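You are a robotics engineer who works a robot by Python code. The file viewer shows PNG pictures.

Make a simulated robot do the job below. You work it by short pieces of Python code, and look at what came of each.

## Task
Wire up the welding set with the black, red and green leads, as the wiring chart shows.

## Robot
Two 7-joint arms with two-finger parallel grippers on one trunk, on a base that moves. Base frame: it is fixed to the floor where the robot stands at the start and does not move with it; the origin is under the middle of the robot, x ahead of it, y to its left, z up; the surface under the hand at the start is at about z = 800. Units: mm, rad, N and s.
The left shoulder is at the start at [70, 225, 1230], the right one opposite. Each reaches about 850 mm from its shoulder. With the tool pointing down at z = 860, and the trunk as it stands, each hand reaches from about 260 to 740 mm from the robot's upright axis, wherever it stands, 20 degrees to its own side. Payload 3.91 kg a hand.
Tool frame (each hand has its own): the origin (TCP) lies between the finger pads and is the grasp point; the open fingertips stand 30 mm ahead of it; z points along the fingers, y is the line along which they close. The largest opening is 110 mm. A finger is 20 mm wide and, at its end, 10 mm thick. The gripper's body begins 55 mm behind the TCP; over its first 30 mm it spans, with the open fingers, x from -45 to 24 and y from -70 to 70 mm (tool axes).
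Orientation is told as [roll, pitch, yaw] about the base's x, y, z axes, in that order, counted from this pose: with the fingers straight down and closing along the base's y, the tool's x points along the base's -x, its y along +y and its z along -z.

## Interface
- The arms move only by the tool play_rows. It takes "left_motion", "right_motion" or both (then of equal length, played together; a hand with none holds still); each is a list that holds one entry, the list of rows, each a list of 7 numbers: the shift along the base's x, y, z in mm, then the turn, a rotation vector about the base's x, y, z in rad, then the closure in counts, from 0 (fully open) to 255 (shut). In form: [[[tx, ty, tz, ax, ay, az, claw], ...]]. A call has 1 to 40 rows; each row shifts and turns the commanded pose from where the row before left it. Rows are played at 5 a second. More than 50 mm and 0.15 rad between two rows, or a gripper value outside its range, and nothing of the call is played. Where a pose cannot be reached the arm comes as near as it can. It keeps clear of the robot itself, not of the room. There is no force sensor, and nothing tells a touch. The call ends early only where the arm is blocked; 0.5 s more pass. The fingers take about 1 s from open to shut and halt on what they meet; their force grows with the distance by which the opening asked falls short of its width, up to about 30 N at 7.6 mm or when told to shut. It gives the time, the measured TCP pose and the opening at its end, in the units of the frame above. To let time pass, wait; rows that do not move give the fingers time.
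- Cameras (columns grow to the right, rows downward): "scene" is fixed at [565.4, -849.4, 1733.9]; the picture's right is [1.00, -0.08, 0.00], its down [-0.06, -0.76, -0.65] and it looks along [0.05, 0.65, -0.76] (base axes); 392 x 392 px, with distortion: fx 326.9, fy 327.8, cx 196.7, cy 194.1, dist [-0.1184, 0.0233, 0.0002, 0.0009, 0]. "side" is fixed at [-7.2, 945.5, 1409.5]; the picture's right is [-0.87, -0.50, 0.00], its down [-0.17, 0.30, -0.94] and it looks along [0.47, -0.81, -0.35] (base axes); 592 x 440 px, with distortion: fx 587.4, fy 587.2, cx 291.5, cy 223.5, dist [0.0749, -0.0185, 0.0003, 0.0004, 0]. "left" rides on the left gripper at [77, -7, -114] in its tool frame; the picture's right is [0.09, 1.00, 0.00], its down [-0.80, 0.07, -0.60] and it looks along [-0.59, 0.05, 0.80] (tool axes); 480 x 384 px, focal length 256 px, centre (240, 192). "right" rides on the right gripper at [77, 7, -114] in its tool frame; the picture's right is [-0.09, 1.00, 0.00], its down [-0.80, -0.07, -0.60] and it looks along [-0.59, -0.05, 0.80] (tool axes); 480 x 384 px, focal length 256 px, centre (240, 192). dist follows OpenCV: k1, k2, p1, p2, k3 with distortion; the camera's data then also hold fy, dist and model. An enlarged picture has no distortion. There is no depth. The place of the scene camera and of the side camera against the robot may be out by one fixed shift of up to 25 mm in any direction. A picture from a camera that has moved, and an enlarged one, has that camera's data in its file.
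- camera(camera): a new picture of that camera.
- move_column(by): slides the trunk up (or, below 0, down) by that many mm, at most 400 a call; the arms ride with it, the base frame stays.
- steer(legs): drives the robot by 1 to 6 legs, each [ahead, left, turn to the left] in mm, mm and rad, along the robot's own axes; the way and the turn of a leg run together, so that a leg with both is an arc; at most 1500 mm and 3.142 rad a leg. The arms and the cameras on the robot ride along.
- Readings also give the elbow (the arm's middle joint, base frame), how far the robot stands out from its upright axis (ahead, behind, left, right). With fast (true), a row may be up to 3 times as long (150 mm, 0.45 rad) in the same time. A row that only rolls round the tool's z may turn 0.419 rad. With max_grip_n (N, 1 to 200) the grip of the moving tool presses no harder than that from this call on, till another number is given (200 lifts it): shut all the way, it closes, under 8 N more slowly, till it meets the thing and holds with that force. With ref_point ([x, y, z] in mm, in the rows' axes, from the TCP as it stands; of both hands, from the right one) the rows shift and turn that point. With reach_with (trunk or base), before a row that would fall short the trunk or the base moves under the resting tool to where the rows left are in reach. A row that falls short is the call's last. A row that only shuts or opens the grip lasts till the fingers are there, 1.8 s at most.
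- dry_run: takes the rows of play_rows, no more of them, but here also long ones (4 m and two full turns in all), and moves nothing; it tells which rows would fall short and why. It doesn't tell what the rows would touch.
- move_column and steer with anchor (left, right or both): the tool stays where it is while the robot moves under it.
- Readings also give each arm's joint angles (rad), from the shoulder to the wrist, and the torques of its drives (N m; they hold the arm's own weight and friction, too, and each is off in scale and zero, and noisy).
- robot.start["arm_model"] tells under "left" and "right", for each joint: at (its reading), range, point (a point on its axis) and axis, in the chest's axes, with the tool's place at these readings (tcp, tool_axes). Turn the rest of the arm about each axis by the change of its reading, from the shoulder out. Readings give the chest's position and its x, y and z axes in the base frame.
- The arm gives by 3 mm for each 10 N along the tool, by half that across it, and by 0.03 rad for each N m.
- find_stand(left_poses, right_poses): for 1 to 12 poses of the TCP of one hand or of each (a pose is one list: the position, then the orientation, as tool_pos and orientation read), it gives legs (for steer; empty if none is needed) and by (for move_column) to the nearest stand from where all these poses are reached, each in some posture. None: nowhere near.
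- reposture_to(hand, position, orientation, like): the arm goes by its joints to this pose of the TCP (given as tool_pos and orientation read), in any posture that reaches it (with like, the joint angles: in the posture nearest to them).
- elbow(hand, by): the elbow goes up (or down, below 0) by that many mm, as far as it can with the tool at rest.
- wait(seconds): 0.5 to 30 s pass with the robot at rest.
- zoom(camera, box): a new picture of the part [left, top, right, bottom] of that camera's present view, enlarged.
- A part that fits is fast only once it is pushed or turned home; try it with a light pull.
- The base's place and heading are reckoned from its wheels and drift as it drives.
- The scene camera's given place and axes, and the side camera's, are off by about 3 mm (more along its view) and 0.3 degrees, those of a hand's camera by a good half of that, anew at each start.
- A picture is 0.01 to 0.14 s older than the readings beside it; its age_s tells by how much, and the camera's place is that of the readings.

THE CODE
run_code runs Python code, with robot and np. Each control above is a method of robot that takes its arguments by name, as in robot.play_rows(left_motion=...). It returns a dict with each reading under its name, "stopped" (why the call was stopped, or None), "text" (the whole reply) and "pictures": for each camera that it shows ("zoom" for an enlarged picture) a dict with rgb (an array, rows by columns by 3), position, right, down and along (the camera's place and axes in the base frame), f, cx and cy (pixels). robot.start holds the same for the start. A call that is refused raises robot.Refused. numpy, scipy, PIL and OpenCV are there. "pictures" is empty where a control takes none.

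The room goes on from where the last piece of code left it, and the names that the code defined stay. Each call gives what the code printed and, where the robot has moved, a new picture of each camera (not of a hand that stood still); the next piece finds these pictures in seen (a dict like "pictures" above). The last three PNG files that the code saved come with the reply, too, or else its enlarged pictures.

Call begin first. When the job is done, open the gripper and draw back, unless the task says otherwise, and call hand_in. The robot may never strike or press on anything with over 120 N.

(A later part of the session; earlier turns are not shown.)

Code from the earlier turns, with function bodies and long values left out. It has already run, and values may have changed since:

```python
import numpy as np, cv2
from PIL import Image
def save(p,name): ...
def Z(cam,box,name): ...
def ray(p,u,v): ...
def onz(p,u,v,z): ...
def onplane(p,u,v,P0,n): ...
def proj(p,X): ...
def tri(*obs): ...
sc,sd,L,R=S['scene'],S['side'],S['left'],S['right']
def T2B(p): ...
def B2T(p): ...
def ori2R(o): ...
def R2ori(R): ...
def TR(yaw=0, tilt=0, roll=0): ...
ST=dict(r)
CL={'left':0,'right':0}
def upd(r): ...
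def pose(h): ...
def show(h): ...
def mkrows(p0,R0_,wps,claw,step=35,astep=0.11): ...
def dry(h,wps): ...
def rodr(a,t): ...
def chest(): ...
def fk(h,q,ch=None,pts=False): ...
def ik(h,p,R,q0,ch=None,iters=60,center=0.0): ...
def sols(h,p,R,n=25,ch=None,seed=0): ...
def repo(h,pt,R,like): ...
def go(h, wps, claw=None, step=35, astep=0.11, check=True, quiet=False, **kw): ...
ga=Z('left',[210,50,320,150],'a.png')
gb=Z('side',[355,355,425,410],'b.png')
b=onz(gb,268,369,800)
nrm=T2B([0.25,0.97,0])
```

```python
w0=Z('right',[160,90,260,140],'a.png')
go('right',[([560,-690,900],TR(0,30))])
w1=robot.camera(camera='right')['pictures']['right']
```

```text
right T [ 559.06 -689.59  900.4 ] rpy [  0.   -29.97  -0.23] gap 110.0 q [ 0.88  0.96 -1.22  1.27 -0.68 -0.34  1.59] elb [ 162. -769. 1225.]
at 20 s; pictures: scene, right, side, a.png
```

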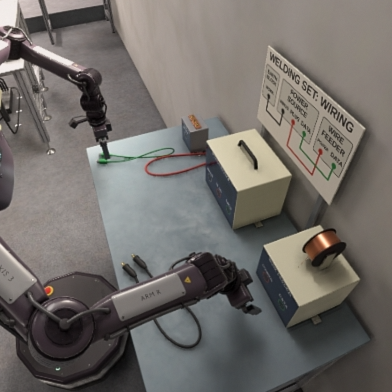

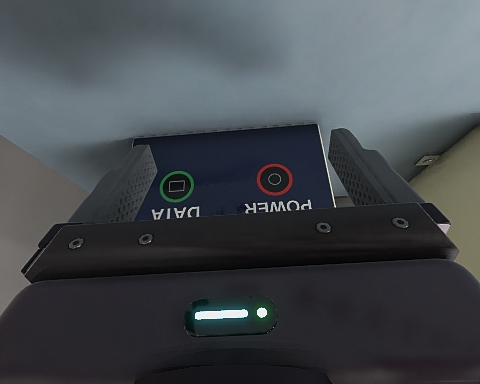

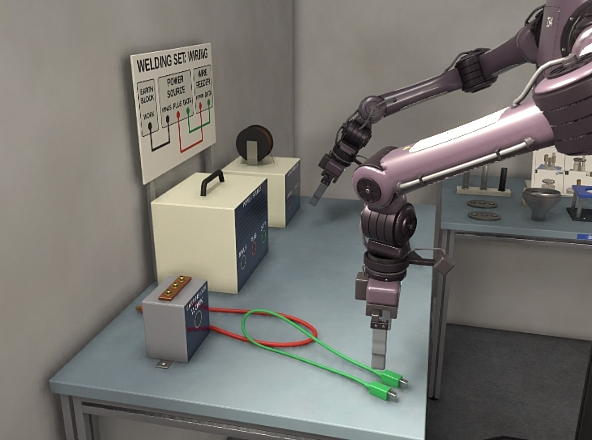

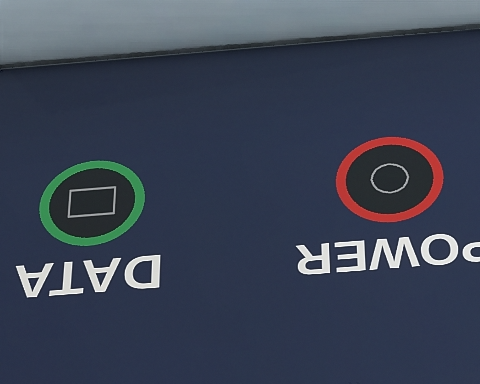

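```python
wa=Z('right',[137,154,217,218],'a.png')
wb=Z('right',[235,148,315,212],'b.png')
def ringfit(p,col,near=None,dbg=False):
    im=p['rgb'].astype(float); r,g,b=im[...,0],im[...,1],im[...,2]
    if col=='r': m=(r-np.maximum(g,b))
    elif col=='g': m=(g-np.maximum(r,b*0.9))
    else: m=np.minimum(np.minimum(r,g),b)
    return m
def ring(p,col,thr=None,near=None):
    m=ringfit(p,col); thr=thr or 0.5*np.percentile(m,99.3)
    mask=(m>thr).astype(np.uint8)
    cs,hi=cv2.findContours(mask,cv2.RETR_CCOMP,cv2.CHAIN_APPROX_NONE)
    out=[]
    for i,c in enumerate(cs):
        if len(c)<60: continue
        e=cv2.fitEllipse(c); a=cv2.contourArea(c); ea=np.pi*e[1][0]*e[1][1]/4
        if abs(a/ea-1)<0.03: out.append((e,c[:,0,:].astype(float)))
    return out
for p,c in [(w0,'g'),(w0,'r'),(wa,'g'),(wb,'r')]:
    print([ (np.round(e[0],1),np.round(e[1],1)) for e,_ in ring(p,c)])
```

```text
[(array([ 91.6, 202.7]), array([ 81.6, 106.3])), (array([ 91.6, 202.5]), array([68.2, 88.3]))]
[(array([389.2, 179.1]), array([ 83.8, 106.4])), (array([389.1, 178.9]), array([70. , 88.5]))]
[(array([238.5, 195.5]), array([180.9, 211.7])), (array([238.4, 194.7]), array([149.4, 174.6]))]
[(array([237.7, 189.5]), array([189.5, 213.1])), (array([237.4, 188.7]), array([156.6, 175.9]))]
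at 20 s; pictures: a.png, b.png
```

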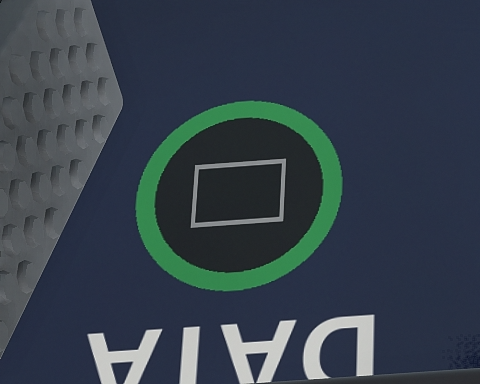

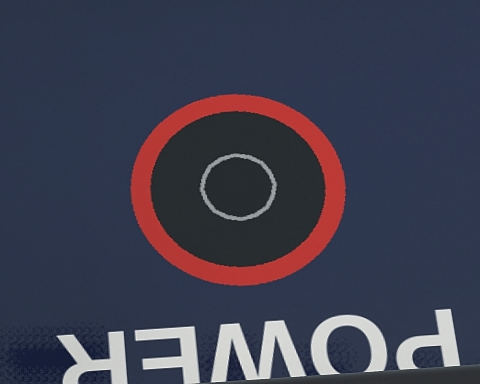

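```python
U=T2B([1,0,0])
Xd,e=tri((w0,91.6,202.4),(wa,238.4,193.5)); print('WF data',B2T(Xd),e)
Xp,e=tri((w0,389.1,178.6),(wb,238,187.3)); print('WF power',B2T(Xp),e)
for uv in [(197.5,167),(284,160.5),(281.5,219),(193,225.5)]: print(B2T(onplane(wa,*uv,Xd,U)))
for uv in [(202.5,187),(274.5,187),(238,155),(238,218.5),(131,188),(346,188)]: print(B2T(onplane(wb,*uv,Xp,U)))
for uv in [(135,138),(319,124)]: print(B2T(onplane(w1,*uv,Xp,U)))
```

```text
WF data [ 648.05 -755.01  855.05] [0.01, 0.01]
WF power [ 648.17 -663.65  855.4 ] [0.38, 0.38]
[ 648.05 -761.89  849.87]
[ 648.05 -747.97  849.87]
[ 648.05 -747.91  859.99]
[ 648.05 -761.92  859.99]
[ 648.17 -668.68  854.75]
[ 648.17 -657.77  855.66]
[ 648.17 -662.75  849.72]
[ 648.17 -663.8   860.5 ]
[ 648.17 -679.61  854.01]
[ 648.17 -647.04  856.72]
[ 648.17 -802.82  795.56]
[ 648.17 -613.62  797.82]
at 20 s; pictures: none, as the robot has not moved
```

```python
SOCK={'WD':B2T(Xd),'WP':B2T(Xp)}
def cam(c): return robot.camera(camera=c)['pictures'][c]
def big(p,name,k=2):
    Image.fromarray(p['rgb']).resize((p['rgb'].shape[1]*k,p['rgb'].shape[0]*k),Image.LANCZOS).save(name)
go('right',[([480,-660,1000],TR(0,30))])
go('left',[([400,30,1000],TR()),([520,-40,1000],TR())])
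l1=cam('left'); big(l1,'a.png')
s1=Z('side',[180,280,340,380],'b.png')
```

```text
right T [ 480.   -661.79  999.2 ] rpy [ -0.11 -30.14   0.23] gap 110.0 q [ 0.87  1.26 -1.1   1.81 -0.9  -0.45  1.87] elb [ 102. -814. 1274.]
left T [519.65 -39.63 999.7 ] rpy [-0.06 -0.06 -0.11] gap 109.8 q [ 1.64  0.65 -1.95  1.24 -1.26  0.16  2.18] elb [ 263.   82. 1350.]
at 24 s; pictures: scene, right, left, side, a.png, b.png
```

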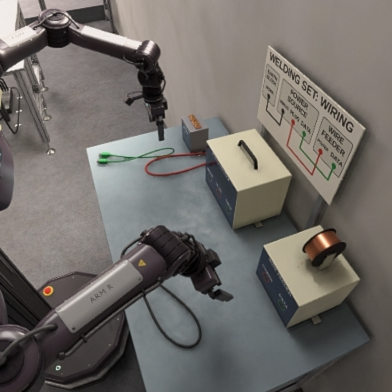

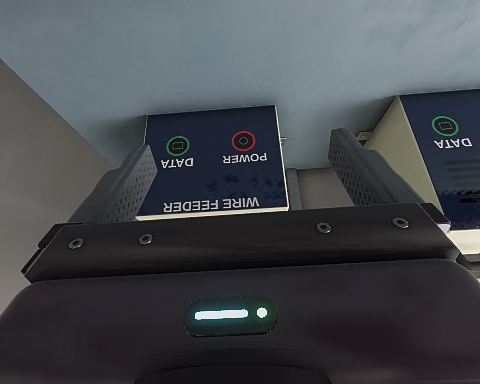

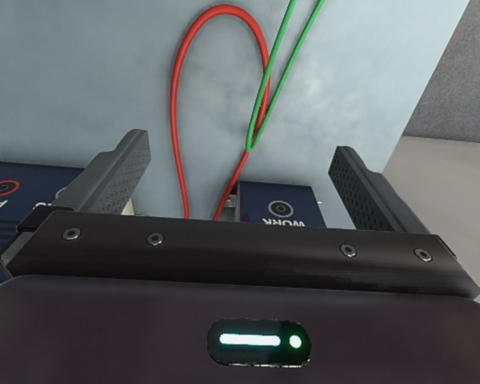

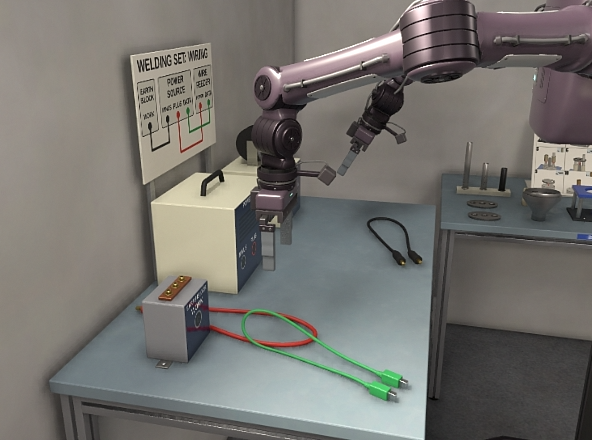

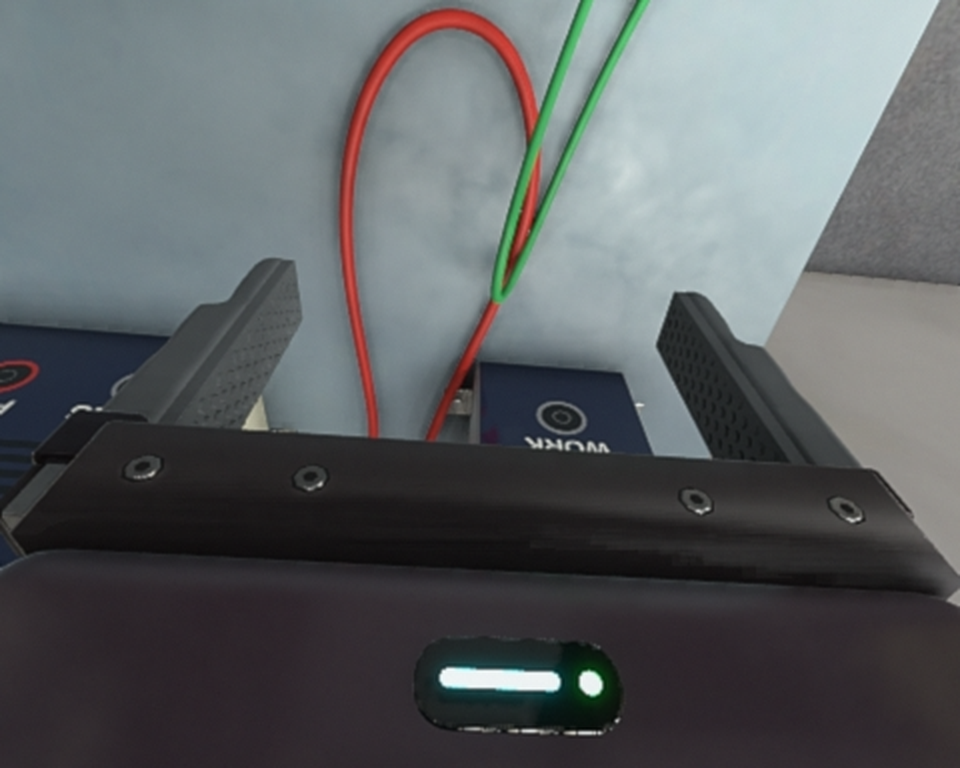

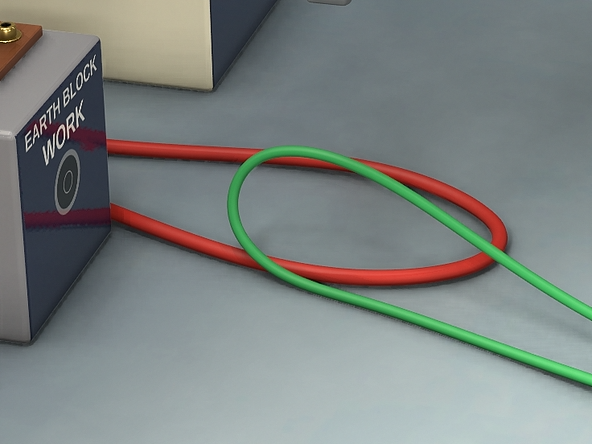

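```python
def curve_px(p,col,thr):
    from skimage.morphology import skeletonize
    return np.argwhere(skeletonize(ringfit(p,col)>thr))[:,::-1].astype(float)
def match(pa,uv,pb,ptsb,z0=795,z1=950):
    o,d=ray(pa,*uv); ts=np.linspace((z0-o[2])/d[2],(z1-o[2])/d[2],300)
    res=[]
    for t in ts:
        X=o+t*d; q=proj(pb,X); res.append(np.min(np.linalg.norm(ptsb-q,axis=1)))
    res=np.array(res); out=[]
    for i in range(1,len(res)-1):
        if res[i]<=res[i-1] and res[i]<res[i+1] and res[i]<1.5: out.append(B2T(o+ts[i]*d).round())
    return out
def ridge(p,col,thr):
    m=(ringfit(p,col)>thr).astype(np.uint8); d=cv2.distanceTransform(m,cv2.DIST_L2,5)
    d=cv2.GaussianBlur(d,(0,0),0.8)
    mx=(d>=np.roll(d,1,0))&(d>=np.roll(d,-1,0))&(d>0.8)|(d>=np.roll(d,1,1))&(d>=np.roll(d,-1,1))&(d>0.8)
    return np.argwhere(mx)[:,::-1].astype(float)
pts=ridge(l1,'g',30)
for uv in [(233,205),(260,160),(300,152),(350,163),(400,188),(450,221),(550,288),(300,282),(400,312),(500,347)]:
    print(uv,match(s1,uv,l1,pts))
for uv in [(225,9),(175,80),(173,110),(183,180),(187,215),(265,50),(240,168),(218,215),(238,182),(311,187),(414,137),(468,3)]: print(uv,B2T(onz(l1,*uv,804)))
```

```text
(233, 205) [array([579., -27., 839.]), array([578., -24., 841.]), array([576., -20., 844.])]
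(260, 160) [array([563., -26., 868.]), array([562., -22., 870.])]
(300, 152) [array([542., -27., 874.]), array([539., -17., 880.])]
(350, 163) [array([515., -23., 874.]), array([512., -11., 881.])]
(400, 188) [array([488., -16., 867.]), array([484.,  -2., 875.])]
(450, 221) [array([461.,  -9., 856.]), array([457.,   9., 867.])]
(550, 288) []
(300, 282) [array([541., -17., 805.]), array([536.,  -1., 816.])]
(400, 312) [array([485.,  -5., 803.]), array([480.,  14., 816.])]
(500, 347) []
(225, 9) [450.32 -60.45 804.  ]
(175, 80) [ 520.89 -113.64  804.  ]
(173, 110) [ 555.74 -118.25  804.  ]
(183, 180) [ 657.97 -110.75  804.  ]
(187, 215) [ 725.89 -107.39  804.  ]
(265, 50) [482.16 -16.1  804.  ]
(240, 168) [630.44 -29.9  804.  ]
(218, 215) [721.49 -57.57 804.  ]
(238, 182) [654.45 -30.74 804.  ]
(311, 187) [653.9   77.84 804.  ]
(414, 137) [564.01 190.86 804.  ]
(468, 3) [425.02 174.55 804.  ]
at 24 s; pictures: none, as the robot has not moved
```

```python
def cnt(gap): return int(round(255*(1-gap/110)))
def grip(h,gap,n=1,**kw):
    CL[h]=cnt(gap)
    r=upd(robot.play_rows(**{h+'_motion':[[[0,0,0,0,0,0,CL[h]]]*n]},**kw)); print(h,'gap',ST[h+'_finger_gap']); return r
go('left',[([515,-22,940],TR(-10)),([515,-22,893],TR(-10))],claw=cnt(50))
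```

```text
left T [516.18 -22.12 893.3 ] rpy [-0.06  0.11 -9.8 ] gap 50.1 q [ 1.46  0.57 -2.06  1.06 -1.04  0.17  1.96] elb [ 274.   62. 1298.]
at 26 s; pictures: scene, left, side
```

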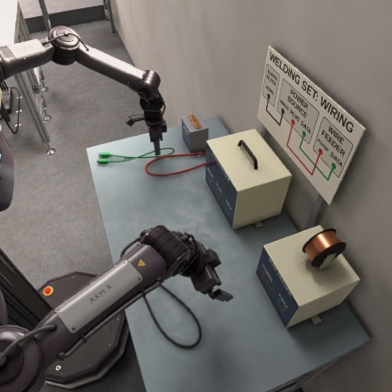

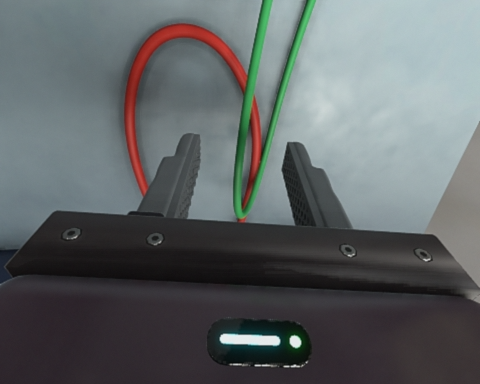

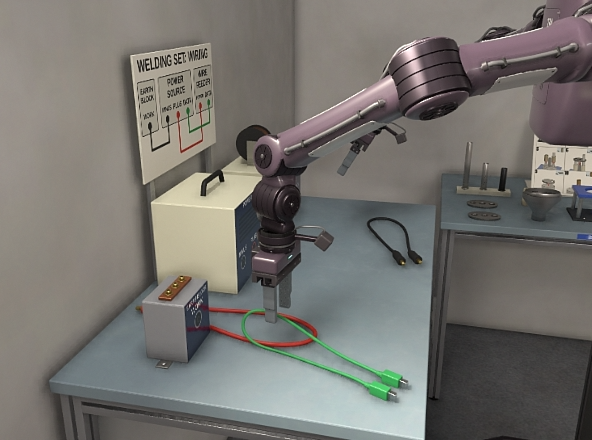

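```python
grip('left',0,max_grip_n=15)
go('left',[([515,-20,920],TR(-10)),([530,50,920],TR(3)),([535,115,915],TR(14))],step=20)
```

```text
left gap 0.0
left T [535.44 114.74 913.9 ] rpy [-0.11 -0.11 14.04] gap 0.0 q [ 1.41  0.63 -2.02  0.69 -1.1   0.32  1.98] elb [ 260.   73. 1292.]
at 31 s; pictures: scene, left, side
```

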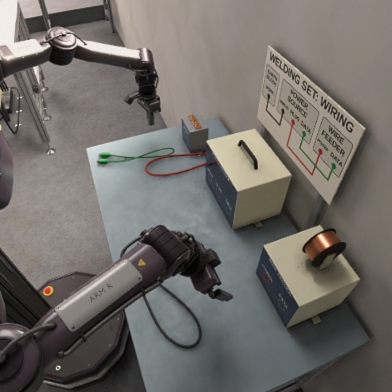

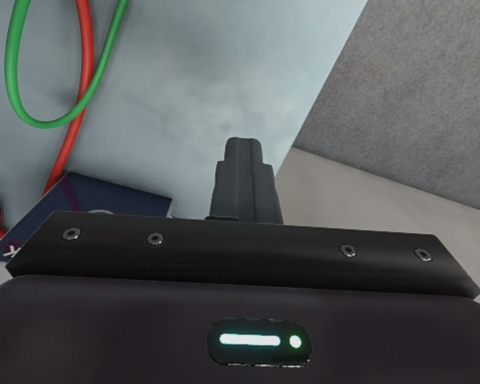

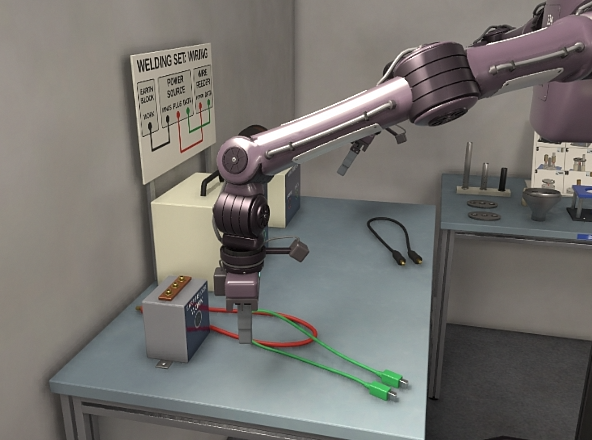

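```python
l2=cam('left'); big(l2,'a.png')
pts=ridge(l1,'g',30)
for uv in [(15,2),(10,40),(12,85),(22,115),(45,124),(75,113),(100,75),(122,5)]:
    print(uv,match(l2,uv,l1,pts))
s2=Z('side',[205,280,285,360],'b.png')
p,R_=pose('left'); tip=p+R_@[0,0,30]; print(proj(s2,tip),proj(s2,p+R_@[10,10,30]),proj(s2,p+R_@[-10,10,30]))
for k,X in SOCK.items(): print(k,proj(sd,T2B(X)),proj(sc,T2B(X)))
```

```text
(15, 2) [array([498., -20., 866.]), array([498., -20., 867.]), array([494.,  -6., 886.])]
(10, 40) [array([517., -23., 870.]), array([511., -11., 886.])]
(12, 85) [array([543., -26., 869.]), array([536., -17., 882.]), array([536., -16., 883.])]
(22, 115) [array([566., -29., 861.]), array([564., -27., 864.]), array([564., -26., 865.]), array([560., -22., 872.])]
(45, 124) [array([576., -23., 848.]), array([574., -21., 852.])]
(75, 113) [array([584., -23., 805.]), array([583., -22., 807.]), array([574., -14., 824.]), array([573., -13., 826.])]
(100, 75) [array([542.,  -2., 808.]), array([541.,  -1., 810.])]
(122, 5) [array([489.,  13., 810.]), array([489.,  13., 811.])]
[273.43 373.13] [305.35 391.65] [236.8  391.98]
WD [294.28 199.67] [284.99 310.93]
WP [287.13 208.98] [269.19 282.72]
at 31 s; pictures: a.png, b.png
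```

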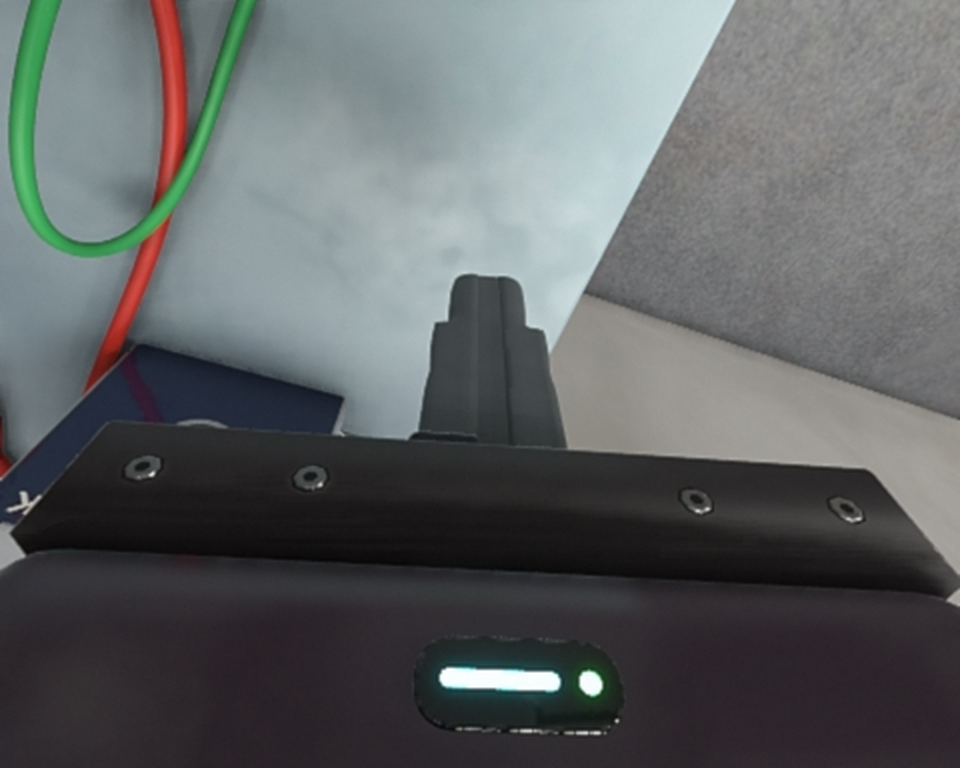

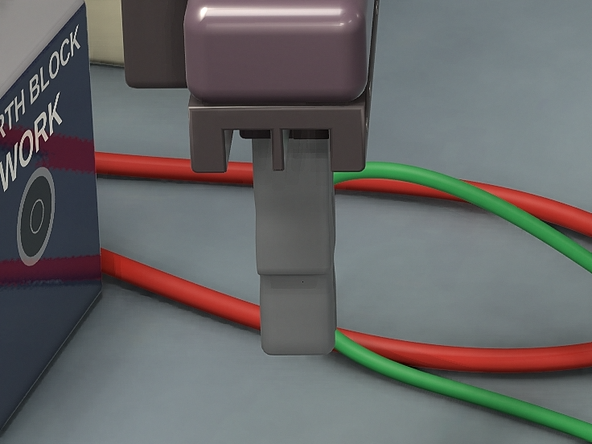

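```python
go('left',[([535,115,940],TR(14)),([520,-23,940],TR(-10)),([520,-23,873],TR(-10))],claw=cnt(45))
a=Z('left',[160,90,320,218],'a.png')
grip('left',0,max_grip_n=15)
b=Z('left',[160,90,320,218],'b.png')
c=Z('side',[230,280,320,350],'c.png')
```

```text
left T [518.88 -21.78 875.9 ] rpy [  0.46   0.11 -10.03] gap 44.5 q [ 1.41  0.53 -2.06  0.98 -1.    0.17  1.94] elb [ 278.   49. 1288.]
left gap 5.1
at 37 s; pictures: scene, left, side, a.png, b.png, c.png
```

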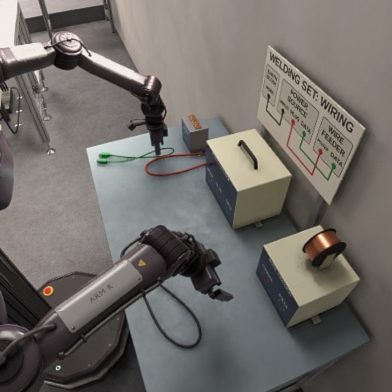

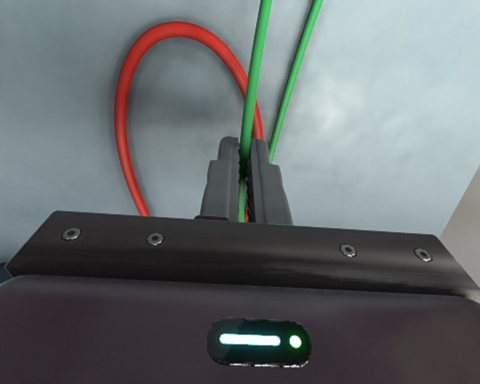

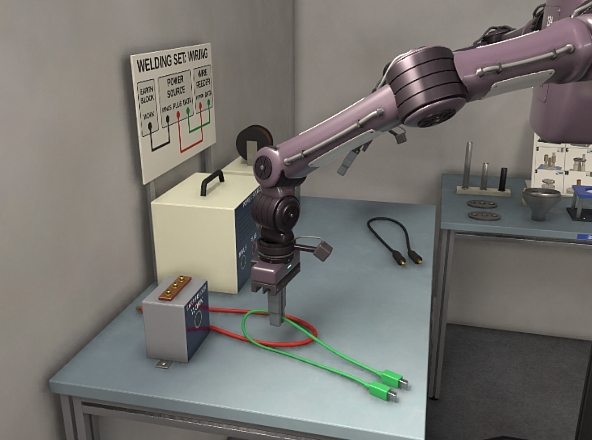

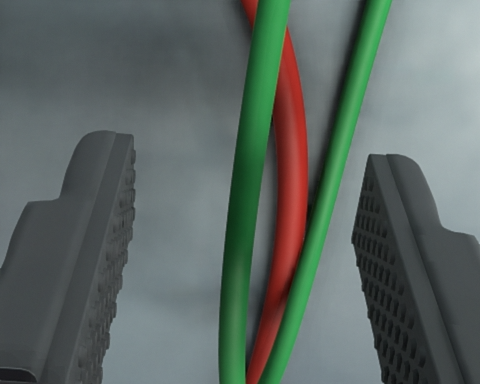

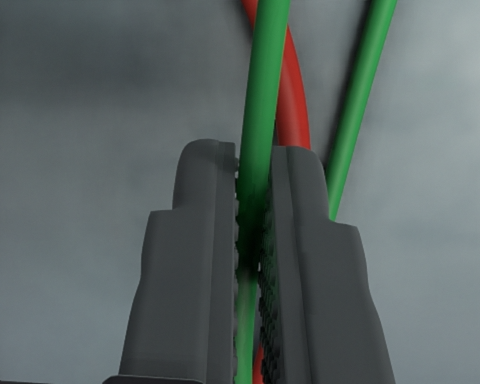

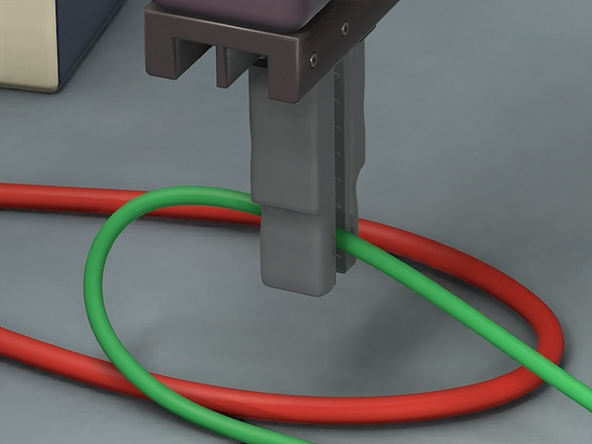

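```python
show('left')
go('left',[([518,-20,900],TR(-10)),([533,50,900],TR(3)),([538,120,895],TR(14))],step=15)
c=Z('side',[130,270,430,430],'c.png')
```

```text
left T [518.11 -23.32 874.1 ] rpy [  0.11   0.11 -10.08] gap 5.1 q [ 1.41  0.53 -2.06  0.99 -1.    0.17  1.94] elb [ 278.   50. 1286.]
left T [538.47 122.5  895.  ] rpy [ 0.    0.   14.04] gap 5.1 q [ 1.36  0.54 -2.1   0.52 -1.05  0.43  1.97] elb [ 271.   54. 1276.]
at 41 s; pictures: scene, left, side, c.png
```

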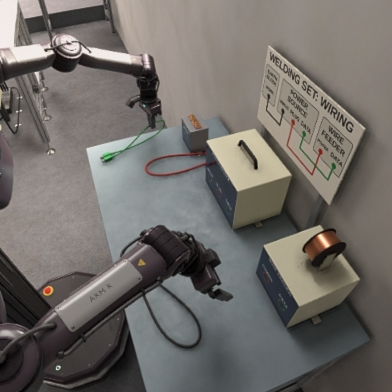

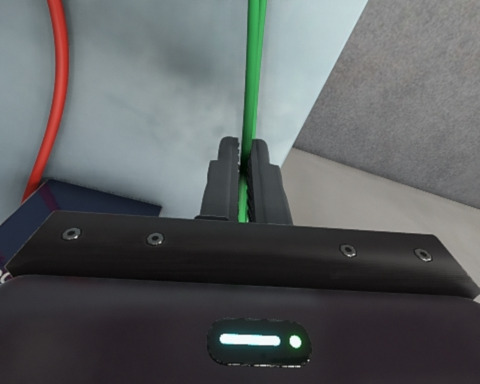

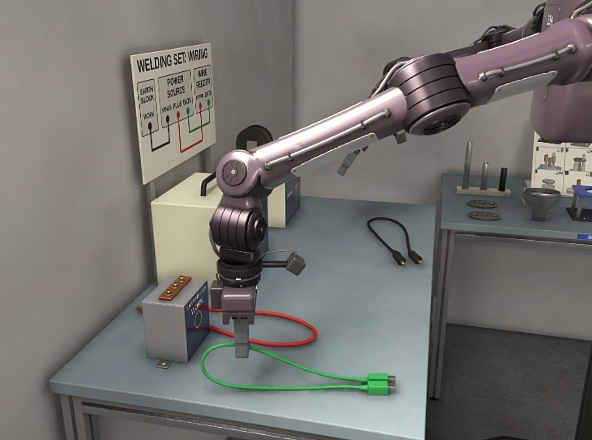

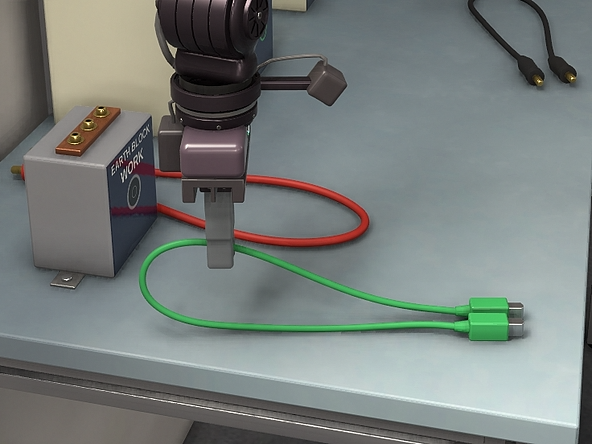

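```python
a=Z('side',[350,355,420,410],'a.png')
go('left',[([538,75,850],TR(5))],step=12)
b=Z('side',[350,355,420,410],'b.png')
c=Z('side',[130,270,430,430],'c.png')
```

```text
left T [539.65  72.61 850.4 ] rpy [0.17 0.06 5.04] gap 5.1 q [ 1.27  0.44 -2.1   0.5  -0.97  0.4   1.92] elb [ 275.   28. 1251.]
at 43 s; pictures: scene, left, side, a.png, b.png, c.png
```

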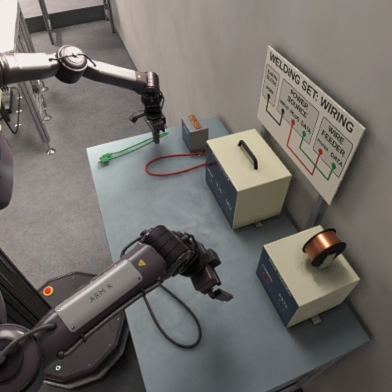

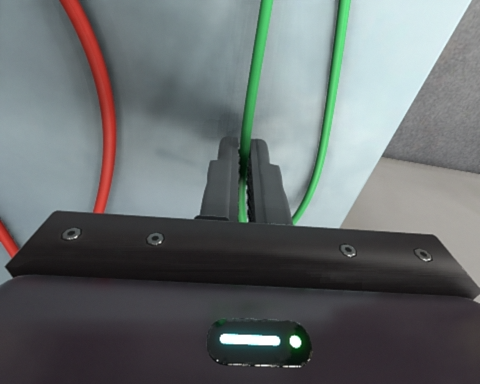

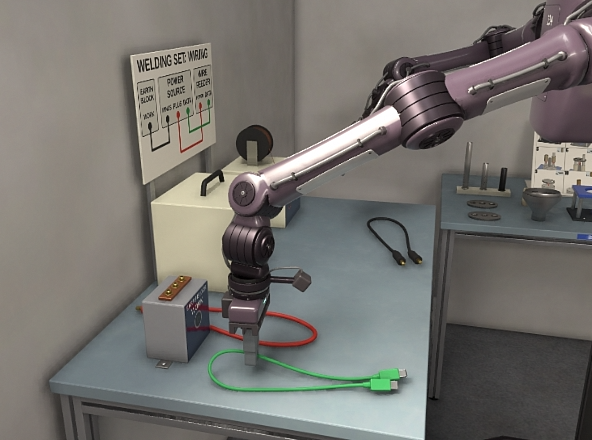

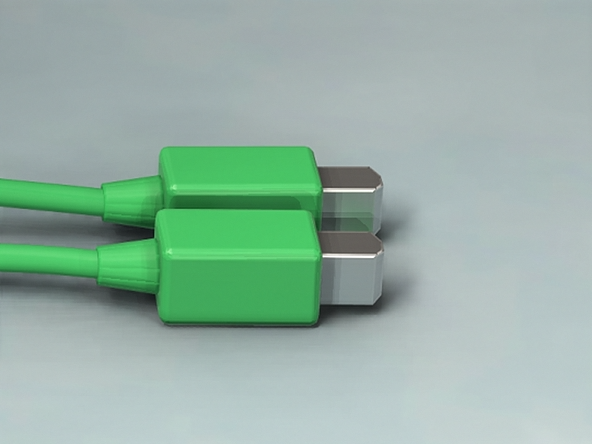

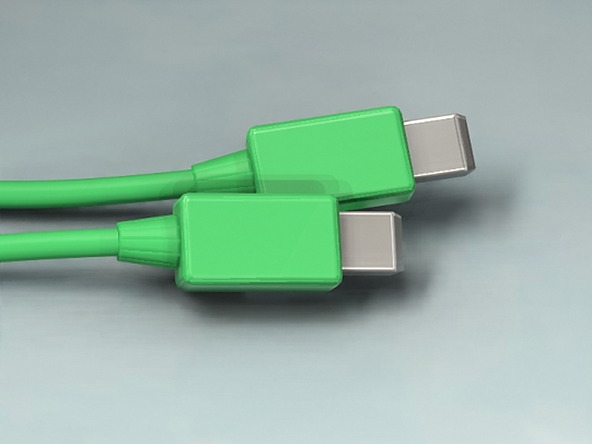

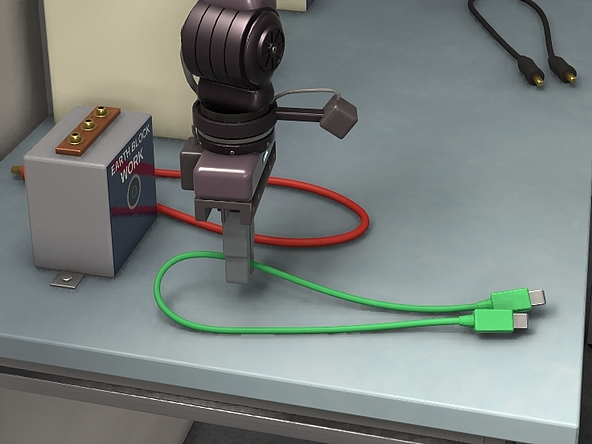

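```python
go('left',[([540,58,836],TR(14,0,0))],step=8,astep=0.05)
b=Z('side',[350,350,430,410],'b.png')
c=Z('side',[130,270,430,430],'c.png')
```

```text
left T [538.11  57.21 835.9 ] rpy [ 0.06 -0.06 13.92] gap 5.1 q [ 1.25  0.41 -2.1   0.5  -0.96  0.39  2.1 ] elb [ 280.   19. 1242.]
at 45 s; pictures: scene, left, side, b.png, c.png
```

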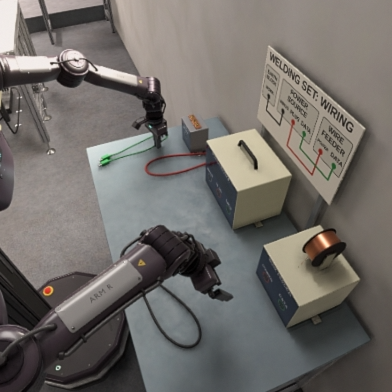

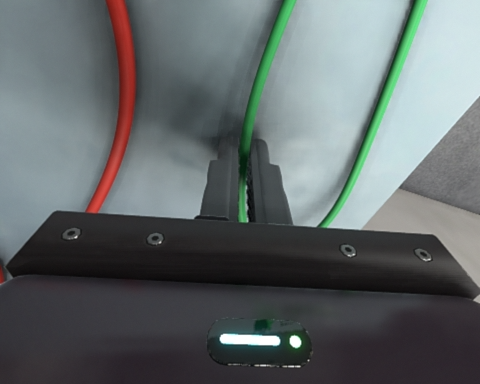

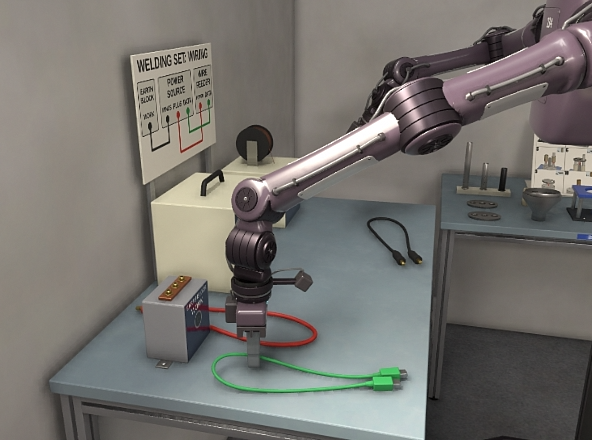

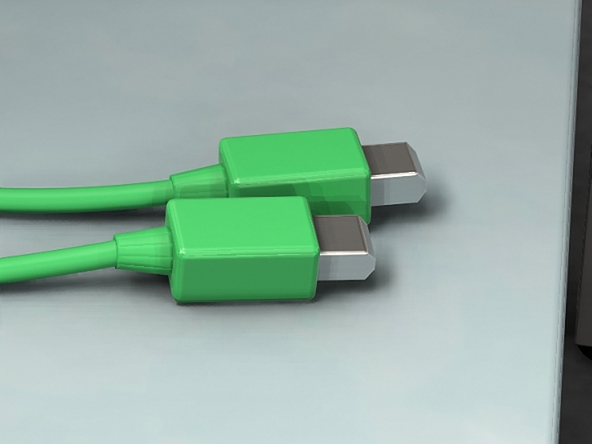

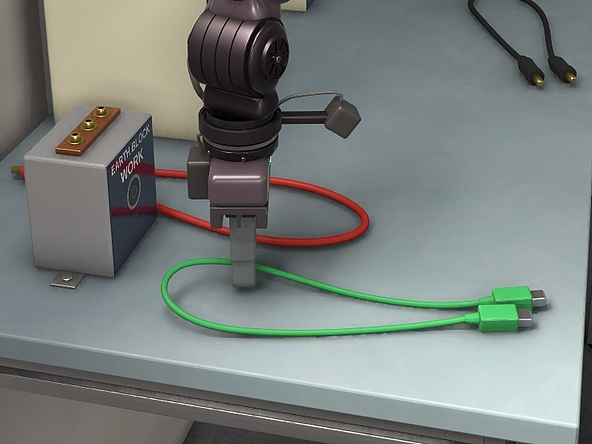

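```python
grip('left',30)
go('left',[([538,57,900],TR(14)),([430,-20,940],TR(0))],step=25)
b=Z('side',[350,350,430,410],'b.png')
l3=cam('left'); big(l3,'a.png')
```

```text
left gap 30.0
left T [429.9  -18.68 939.6 ] rpy [-0.17 -0.4  -0.06] gap 30.0 q [ 1.51  0.9  -1.94  1.59 -1.15 -0.05  2.25] elb [ 213.  139. 1322.]
at 49 s; pictures: scene, left, side, b.png, a.png
```

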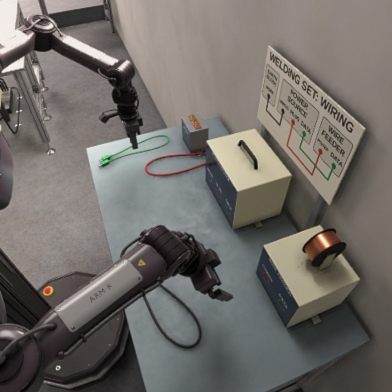

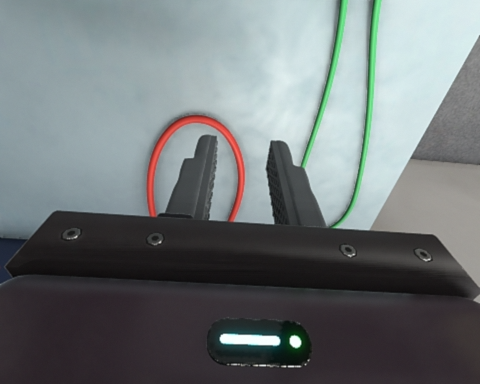

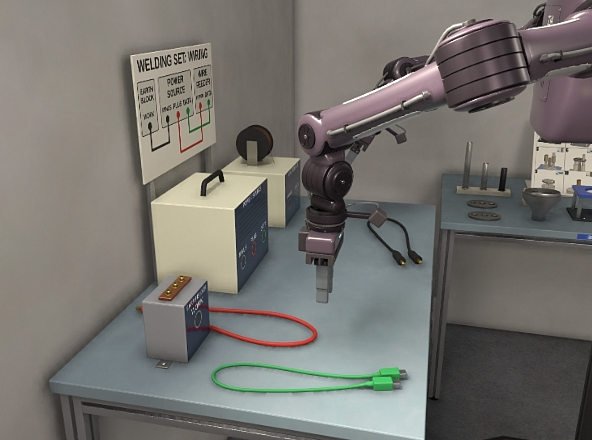

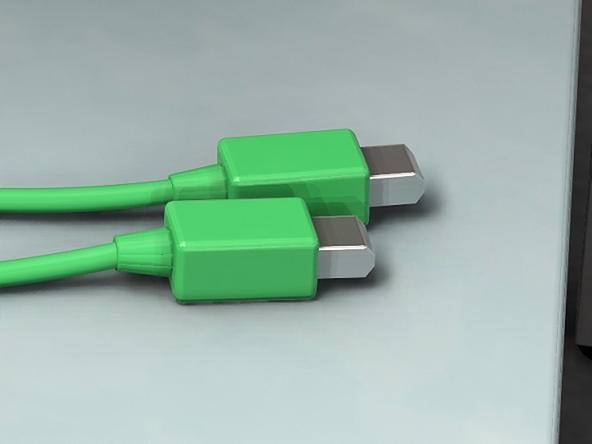

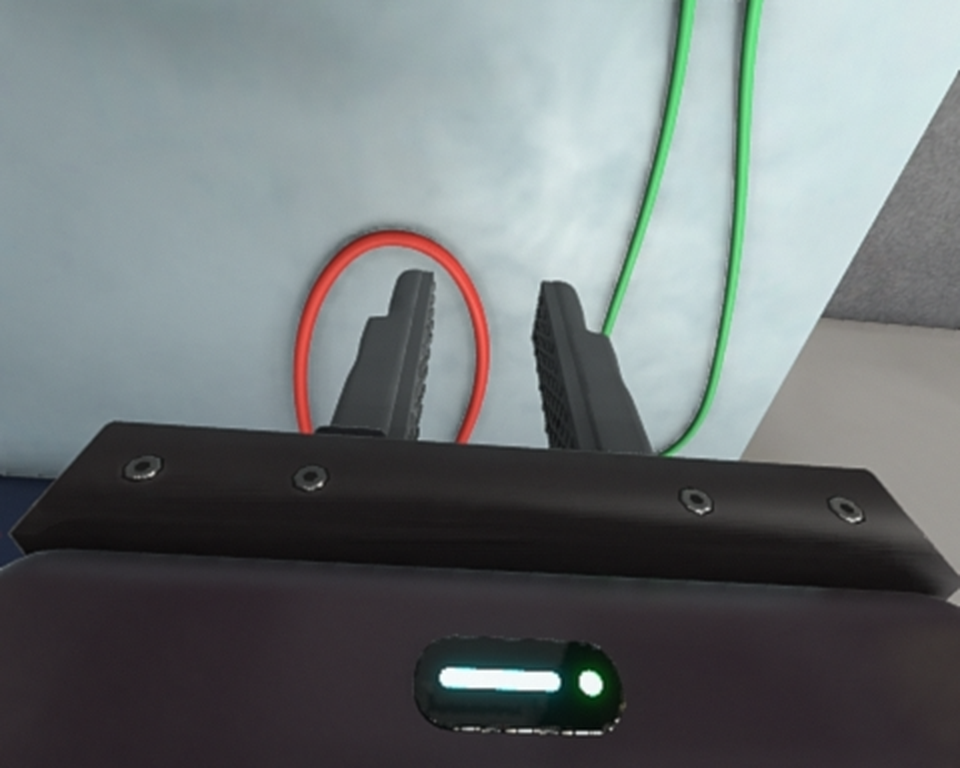

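```python
def match(pa,uv,pb,ptsb,z0=780,z1=950):
    o,d=ray(pa,*uv); ts=np.linspace((z0-o[2])/d[2],(z1-o[2])/d[2],400)
    res=np.array([np.min(np.linalg.norm(ptsb-proj(pb,o+t*d),axis=1)) for t in ts]); out=[]
    for i in range(1,len(res)-1):
        if res[i]<=res[i-1] and res[i]<res[i+1] and res[i]<1.0: out.append(B2T(o+ts[i]*d).round(1))
    return out
pts=ridge(l1,'r',40); p3=ridge(l3,'r',40)
for uv in [(197,119),(180,122),(215,124),(160,145),(235,150),(152,190)]:
    q=p3[np.argmin(np.linalg.norm(p3-uv,axis=1))]
    print(q,match(l3,q,l1,pts))
go('left',[([450,-60,900],TR(-90))],claw=cnt(40))
l4=cam('left'); big(l4,'a.png')
```

```text
[197. 119.] [array([450.2, -60.1, 810.7]), array([447.1, -59. , 818.3])]
[181. 122.] [array([456.7, -77. , 805.6]), array([455.7, -76.5, 808.1])]
[215. 124.] [array([453.4, -42.3, 811.5])]
[160. 145.] [array([ 496.1, -107.3,  783.4]), array([ 491.6, -104.8,  791.9]), array([ 490.3, -104. ,  794.5]), array([ 488.7, -103.1,  797.5]), array([ 487.6, -102.5,  799.6]), array([ 486.2, -101.7,  802.2]), array([ 484.7, -100.8,  805.1]), array([ 483.5, -100.2,  807.3]), array([482.2, -99.4, 809.8]), array([481.1, -98.7, 812. ]), array([478.4, -97.2, 817.1])]
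[236. 150.] [array([480.5, -19.4, 810.7]), array([479.4, -19.4, 812.8]), array([478.3, -19.5, 814.9]), array([477.2, -19.5, 817.1])]
[152. 190.] [array([ 563.6, -124.7,  782.6]), array([ 561.3, -123.6,  785.5]), array([ 559. , -122.5,  788.5]), array([ 556.1, -121.1,  792.4]), array([ 553.8, -120. ,  795.3]), array([ 551.8, -119.1,  797.9]), array([ 549.5, -118. ,  800.9]), array([ 547.2, -116.9,  803.9]), array([ 545.2, -116. ,  806.4]), array([ 543.2, -115.1,  809. ]), array([ 541.2, -114.1,  811.5]), array([ 538.9, -113. ,  814.5]), array([ 537. , -112.1,  817.1]), array([ 535. , -111.2,  819.6]), array([ 533.3, -110.4,  821.8]), array([463.5, -77.5, 912.1]), array([462.9, -77.2, 912.9]), array([461.5, -76.6, 914.6]), array([460.2, -76. , 916.3])]
left T [450.08 -61.47 900.3 ] rpy [ -0.17   0.34 -90.07] gap 40.0 q [ 1.56  0.65 -2.19  1.45 -0.95  0.06  0.82] elb [ 261.   83. 1333.]
at 53 s; pictures: scene, left, side, a.png
```

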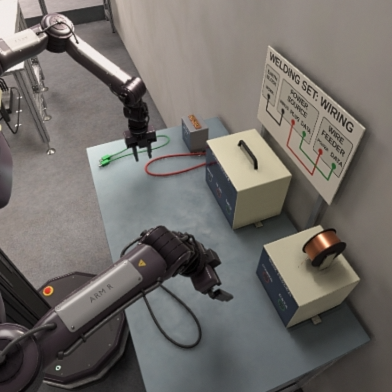

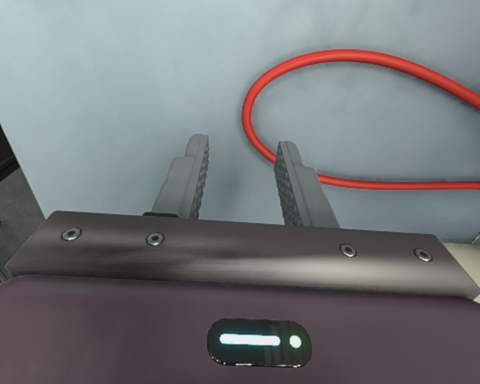

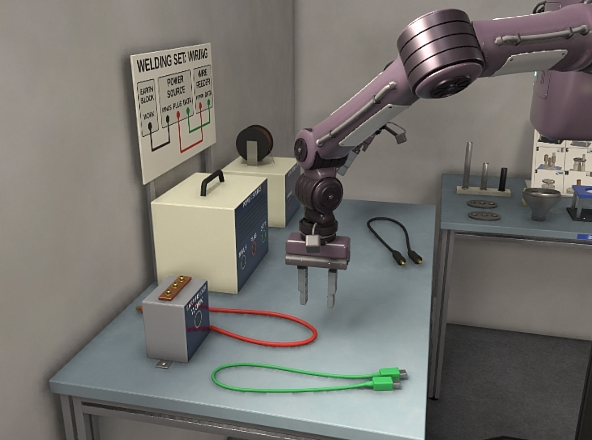

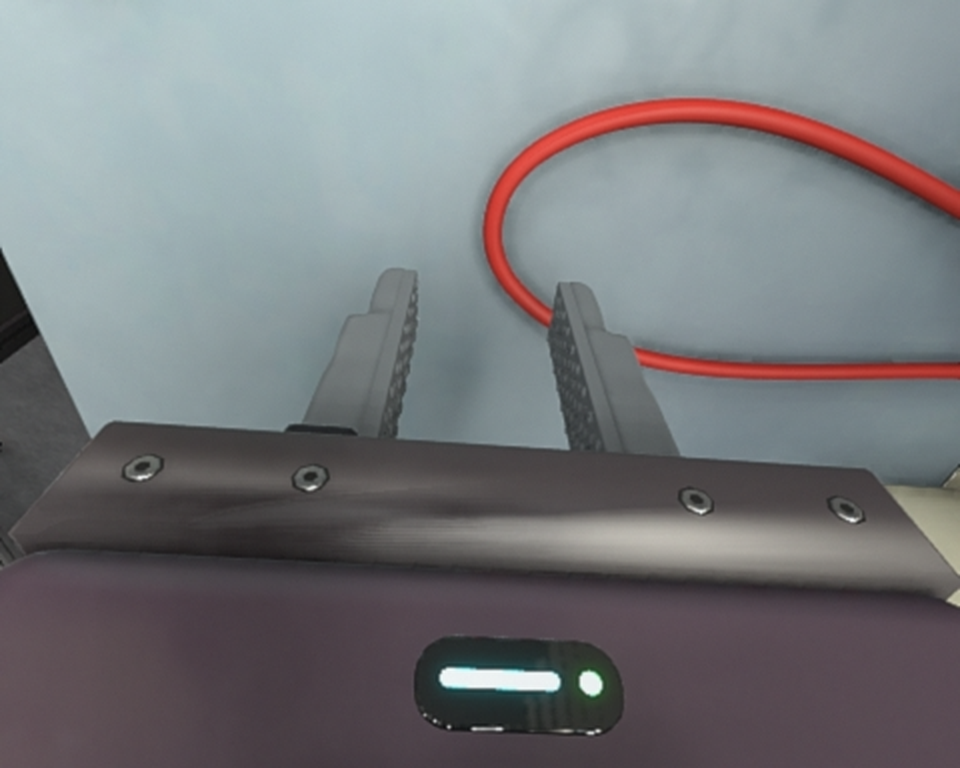

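```python
p4=ridge(l4,'r',40)
for uv in [(246,115),(270,73),(340,55),(420,70),(350,185),(450,186)]:
    q=p4[np.argmin(np.linalg.norm(p4-uv,axis=1))]
    print(q,match(l4,q,l1,pts)[:3],match(l4,q,l3,p3)[:3])
go('left',[([452,-60,838],TR(-90))],step=20)
upd(robot.wait(seconds=0.5)); show('left'); print(ST['left_joint torques'])
a=Z('side',[280,300,360,360],'a.png')
b=Z('left',[180,90,300,186],'b.png')
```

```text
[246. 115.] [array([453. , -40.3, 857.1])] [array([456.6, -65.5, 784.7]), array([456.3, -63.5, 790.7]), array([456.1, -62. , 794.9])]
[271.  74.] [array([470.9, -24.3, 809.4]), array([470.4, -23.6, 813.2])] [array([473.4, -28.1, 789.4]), array([472.6, -26.8, 796.2]), array([472.1, -26.1, 800. ])]
[340.  55.] [array([520.4,  -8.2, 803.4]), array([518.5,  -7.6, 809. ])] [array([527.1, -10.2, 784.7]), array([525.7,  -9.8, 788.5]), array([523.8,  -9.2, 794.1])]
[420.  71.] [] [array([595.3, -15.7, 787.2])]
[349. 185.] [array([ 568.3, -123.6,  799.6]), array([ 566.6, -121.7,  802.6]), array([ 564.9, -119.8,  805.6])] [array([ 567.6, -122.8,  800.9]), array([ 564.9, -119.8,  805.6])]
[450. 186.] [array([ 666.4, -112.6,  804.7])] []
left T [452.68 -59.01 839.4 ] rpy [  0.23   0.23 -90.07] gap 40.0 q [ 1.41  0.58 -2.2   1.28 -0.84  0.05  0.77] elb [ 271.   66. 1290.]
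left T [452.63 -58.47 839.6 ] rpy [  0.34   0.23 -90.07] gap 40.0 q [ 1.41  0.58 -2.2   1.28 -0.84  0.05  0.77] elb [ 268.   64. 1291.]
[16.49, 0.02, 5.55, -0.42, 0.04, -0.09, 0.04]
at 54 s; pictures: scene, left, side, a.png, b.png
```

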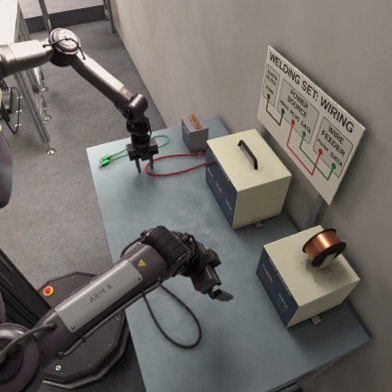

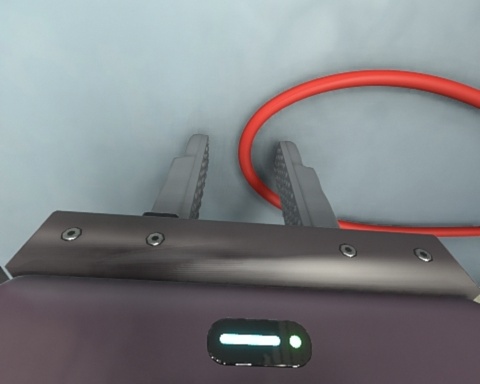

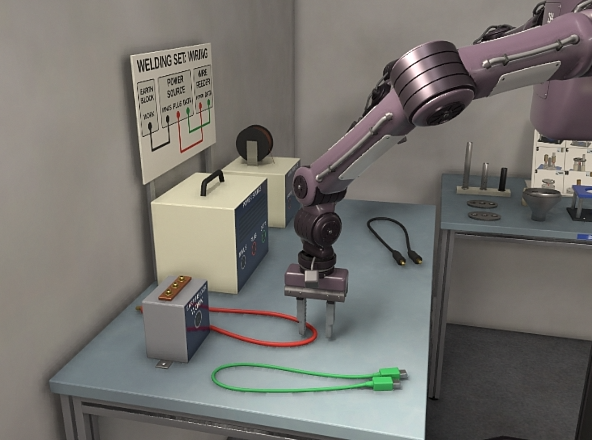

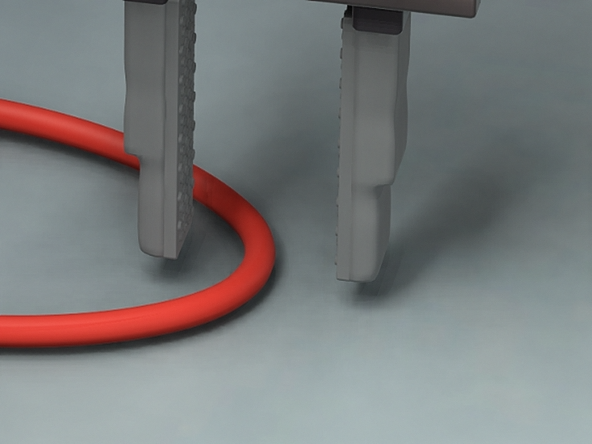

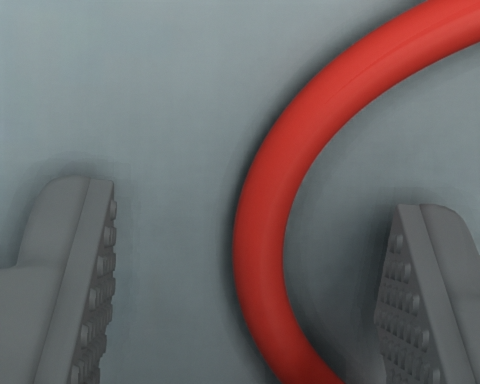

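```python
def rel(h,dT,w=(0,0,0),n=1,**kw):
    d=T2B(dT)/n; w=T2B(w)/n
    return upd(robot.play_rows(**{h+'_motion':[[[*map(float,d),*map(float,w),CL[h]]]*n]},**kw))
def force(h,dt):
    pp,RR,P,A=fk(h,ST[h+'_joint angles'],None,True)
    J=np.cross(A,pp-P)/1000
    return B2T(np.linalg.lstsq(J,dt,rcond=None)[0])
t0=np.array(ST['left_joint torques'])
for i in range(5):
    rel('left',[0,0,-2]); t=np.array(ST['left_joint torques'])
    print(B2T(ST['left_tool_pos']),t,force('left',t-t0))
a=Z('side',[280,300,360,360],'a.png')
```

```text
[452.68 -59.01 835.5 ] [15.74 -0.24  5.73 -0.34  0.13  0.03 -0.01] [ 0.35 -0.66 -1.84]
[453.12 -58.93 834.6 ] [15.56 -0.86  5.6  -0.71  0.16  0.04 -0.02] [ 1.55 -1.11 -3.85]
[451.99 -59.22 832.  ] [15.7   0.14  5.41 -0.26  0.15 -0.14  0.07] [ 0.04 -0.11 -1.68]
[453.46 -58.51 831.3 ] [15.6  -0.71  5.45 -0.72  0.12  0.    0.  ] [ 1.37 -0.82 -3.62]
[453.53 -58.63 831.1 ] [14.51 -1.01  5.13 -0.54  0.21  0.09 -0.01] [ 1.53 -1.32 -6.29]
at 57 s; pictures: scene, left, side, a.png
```

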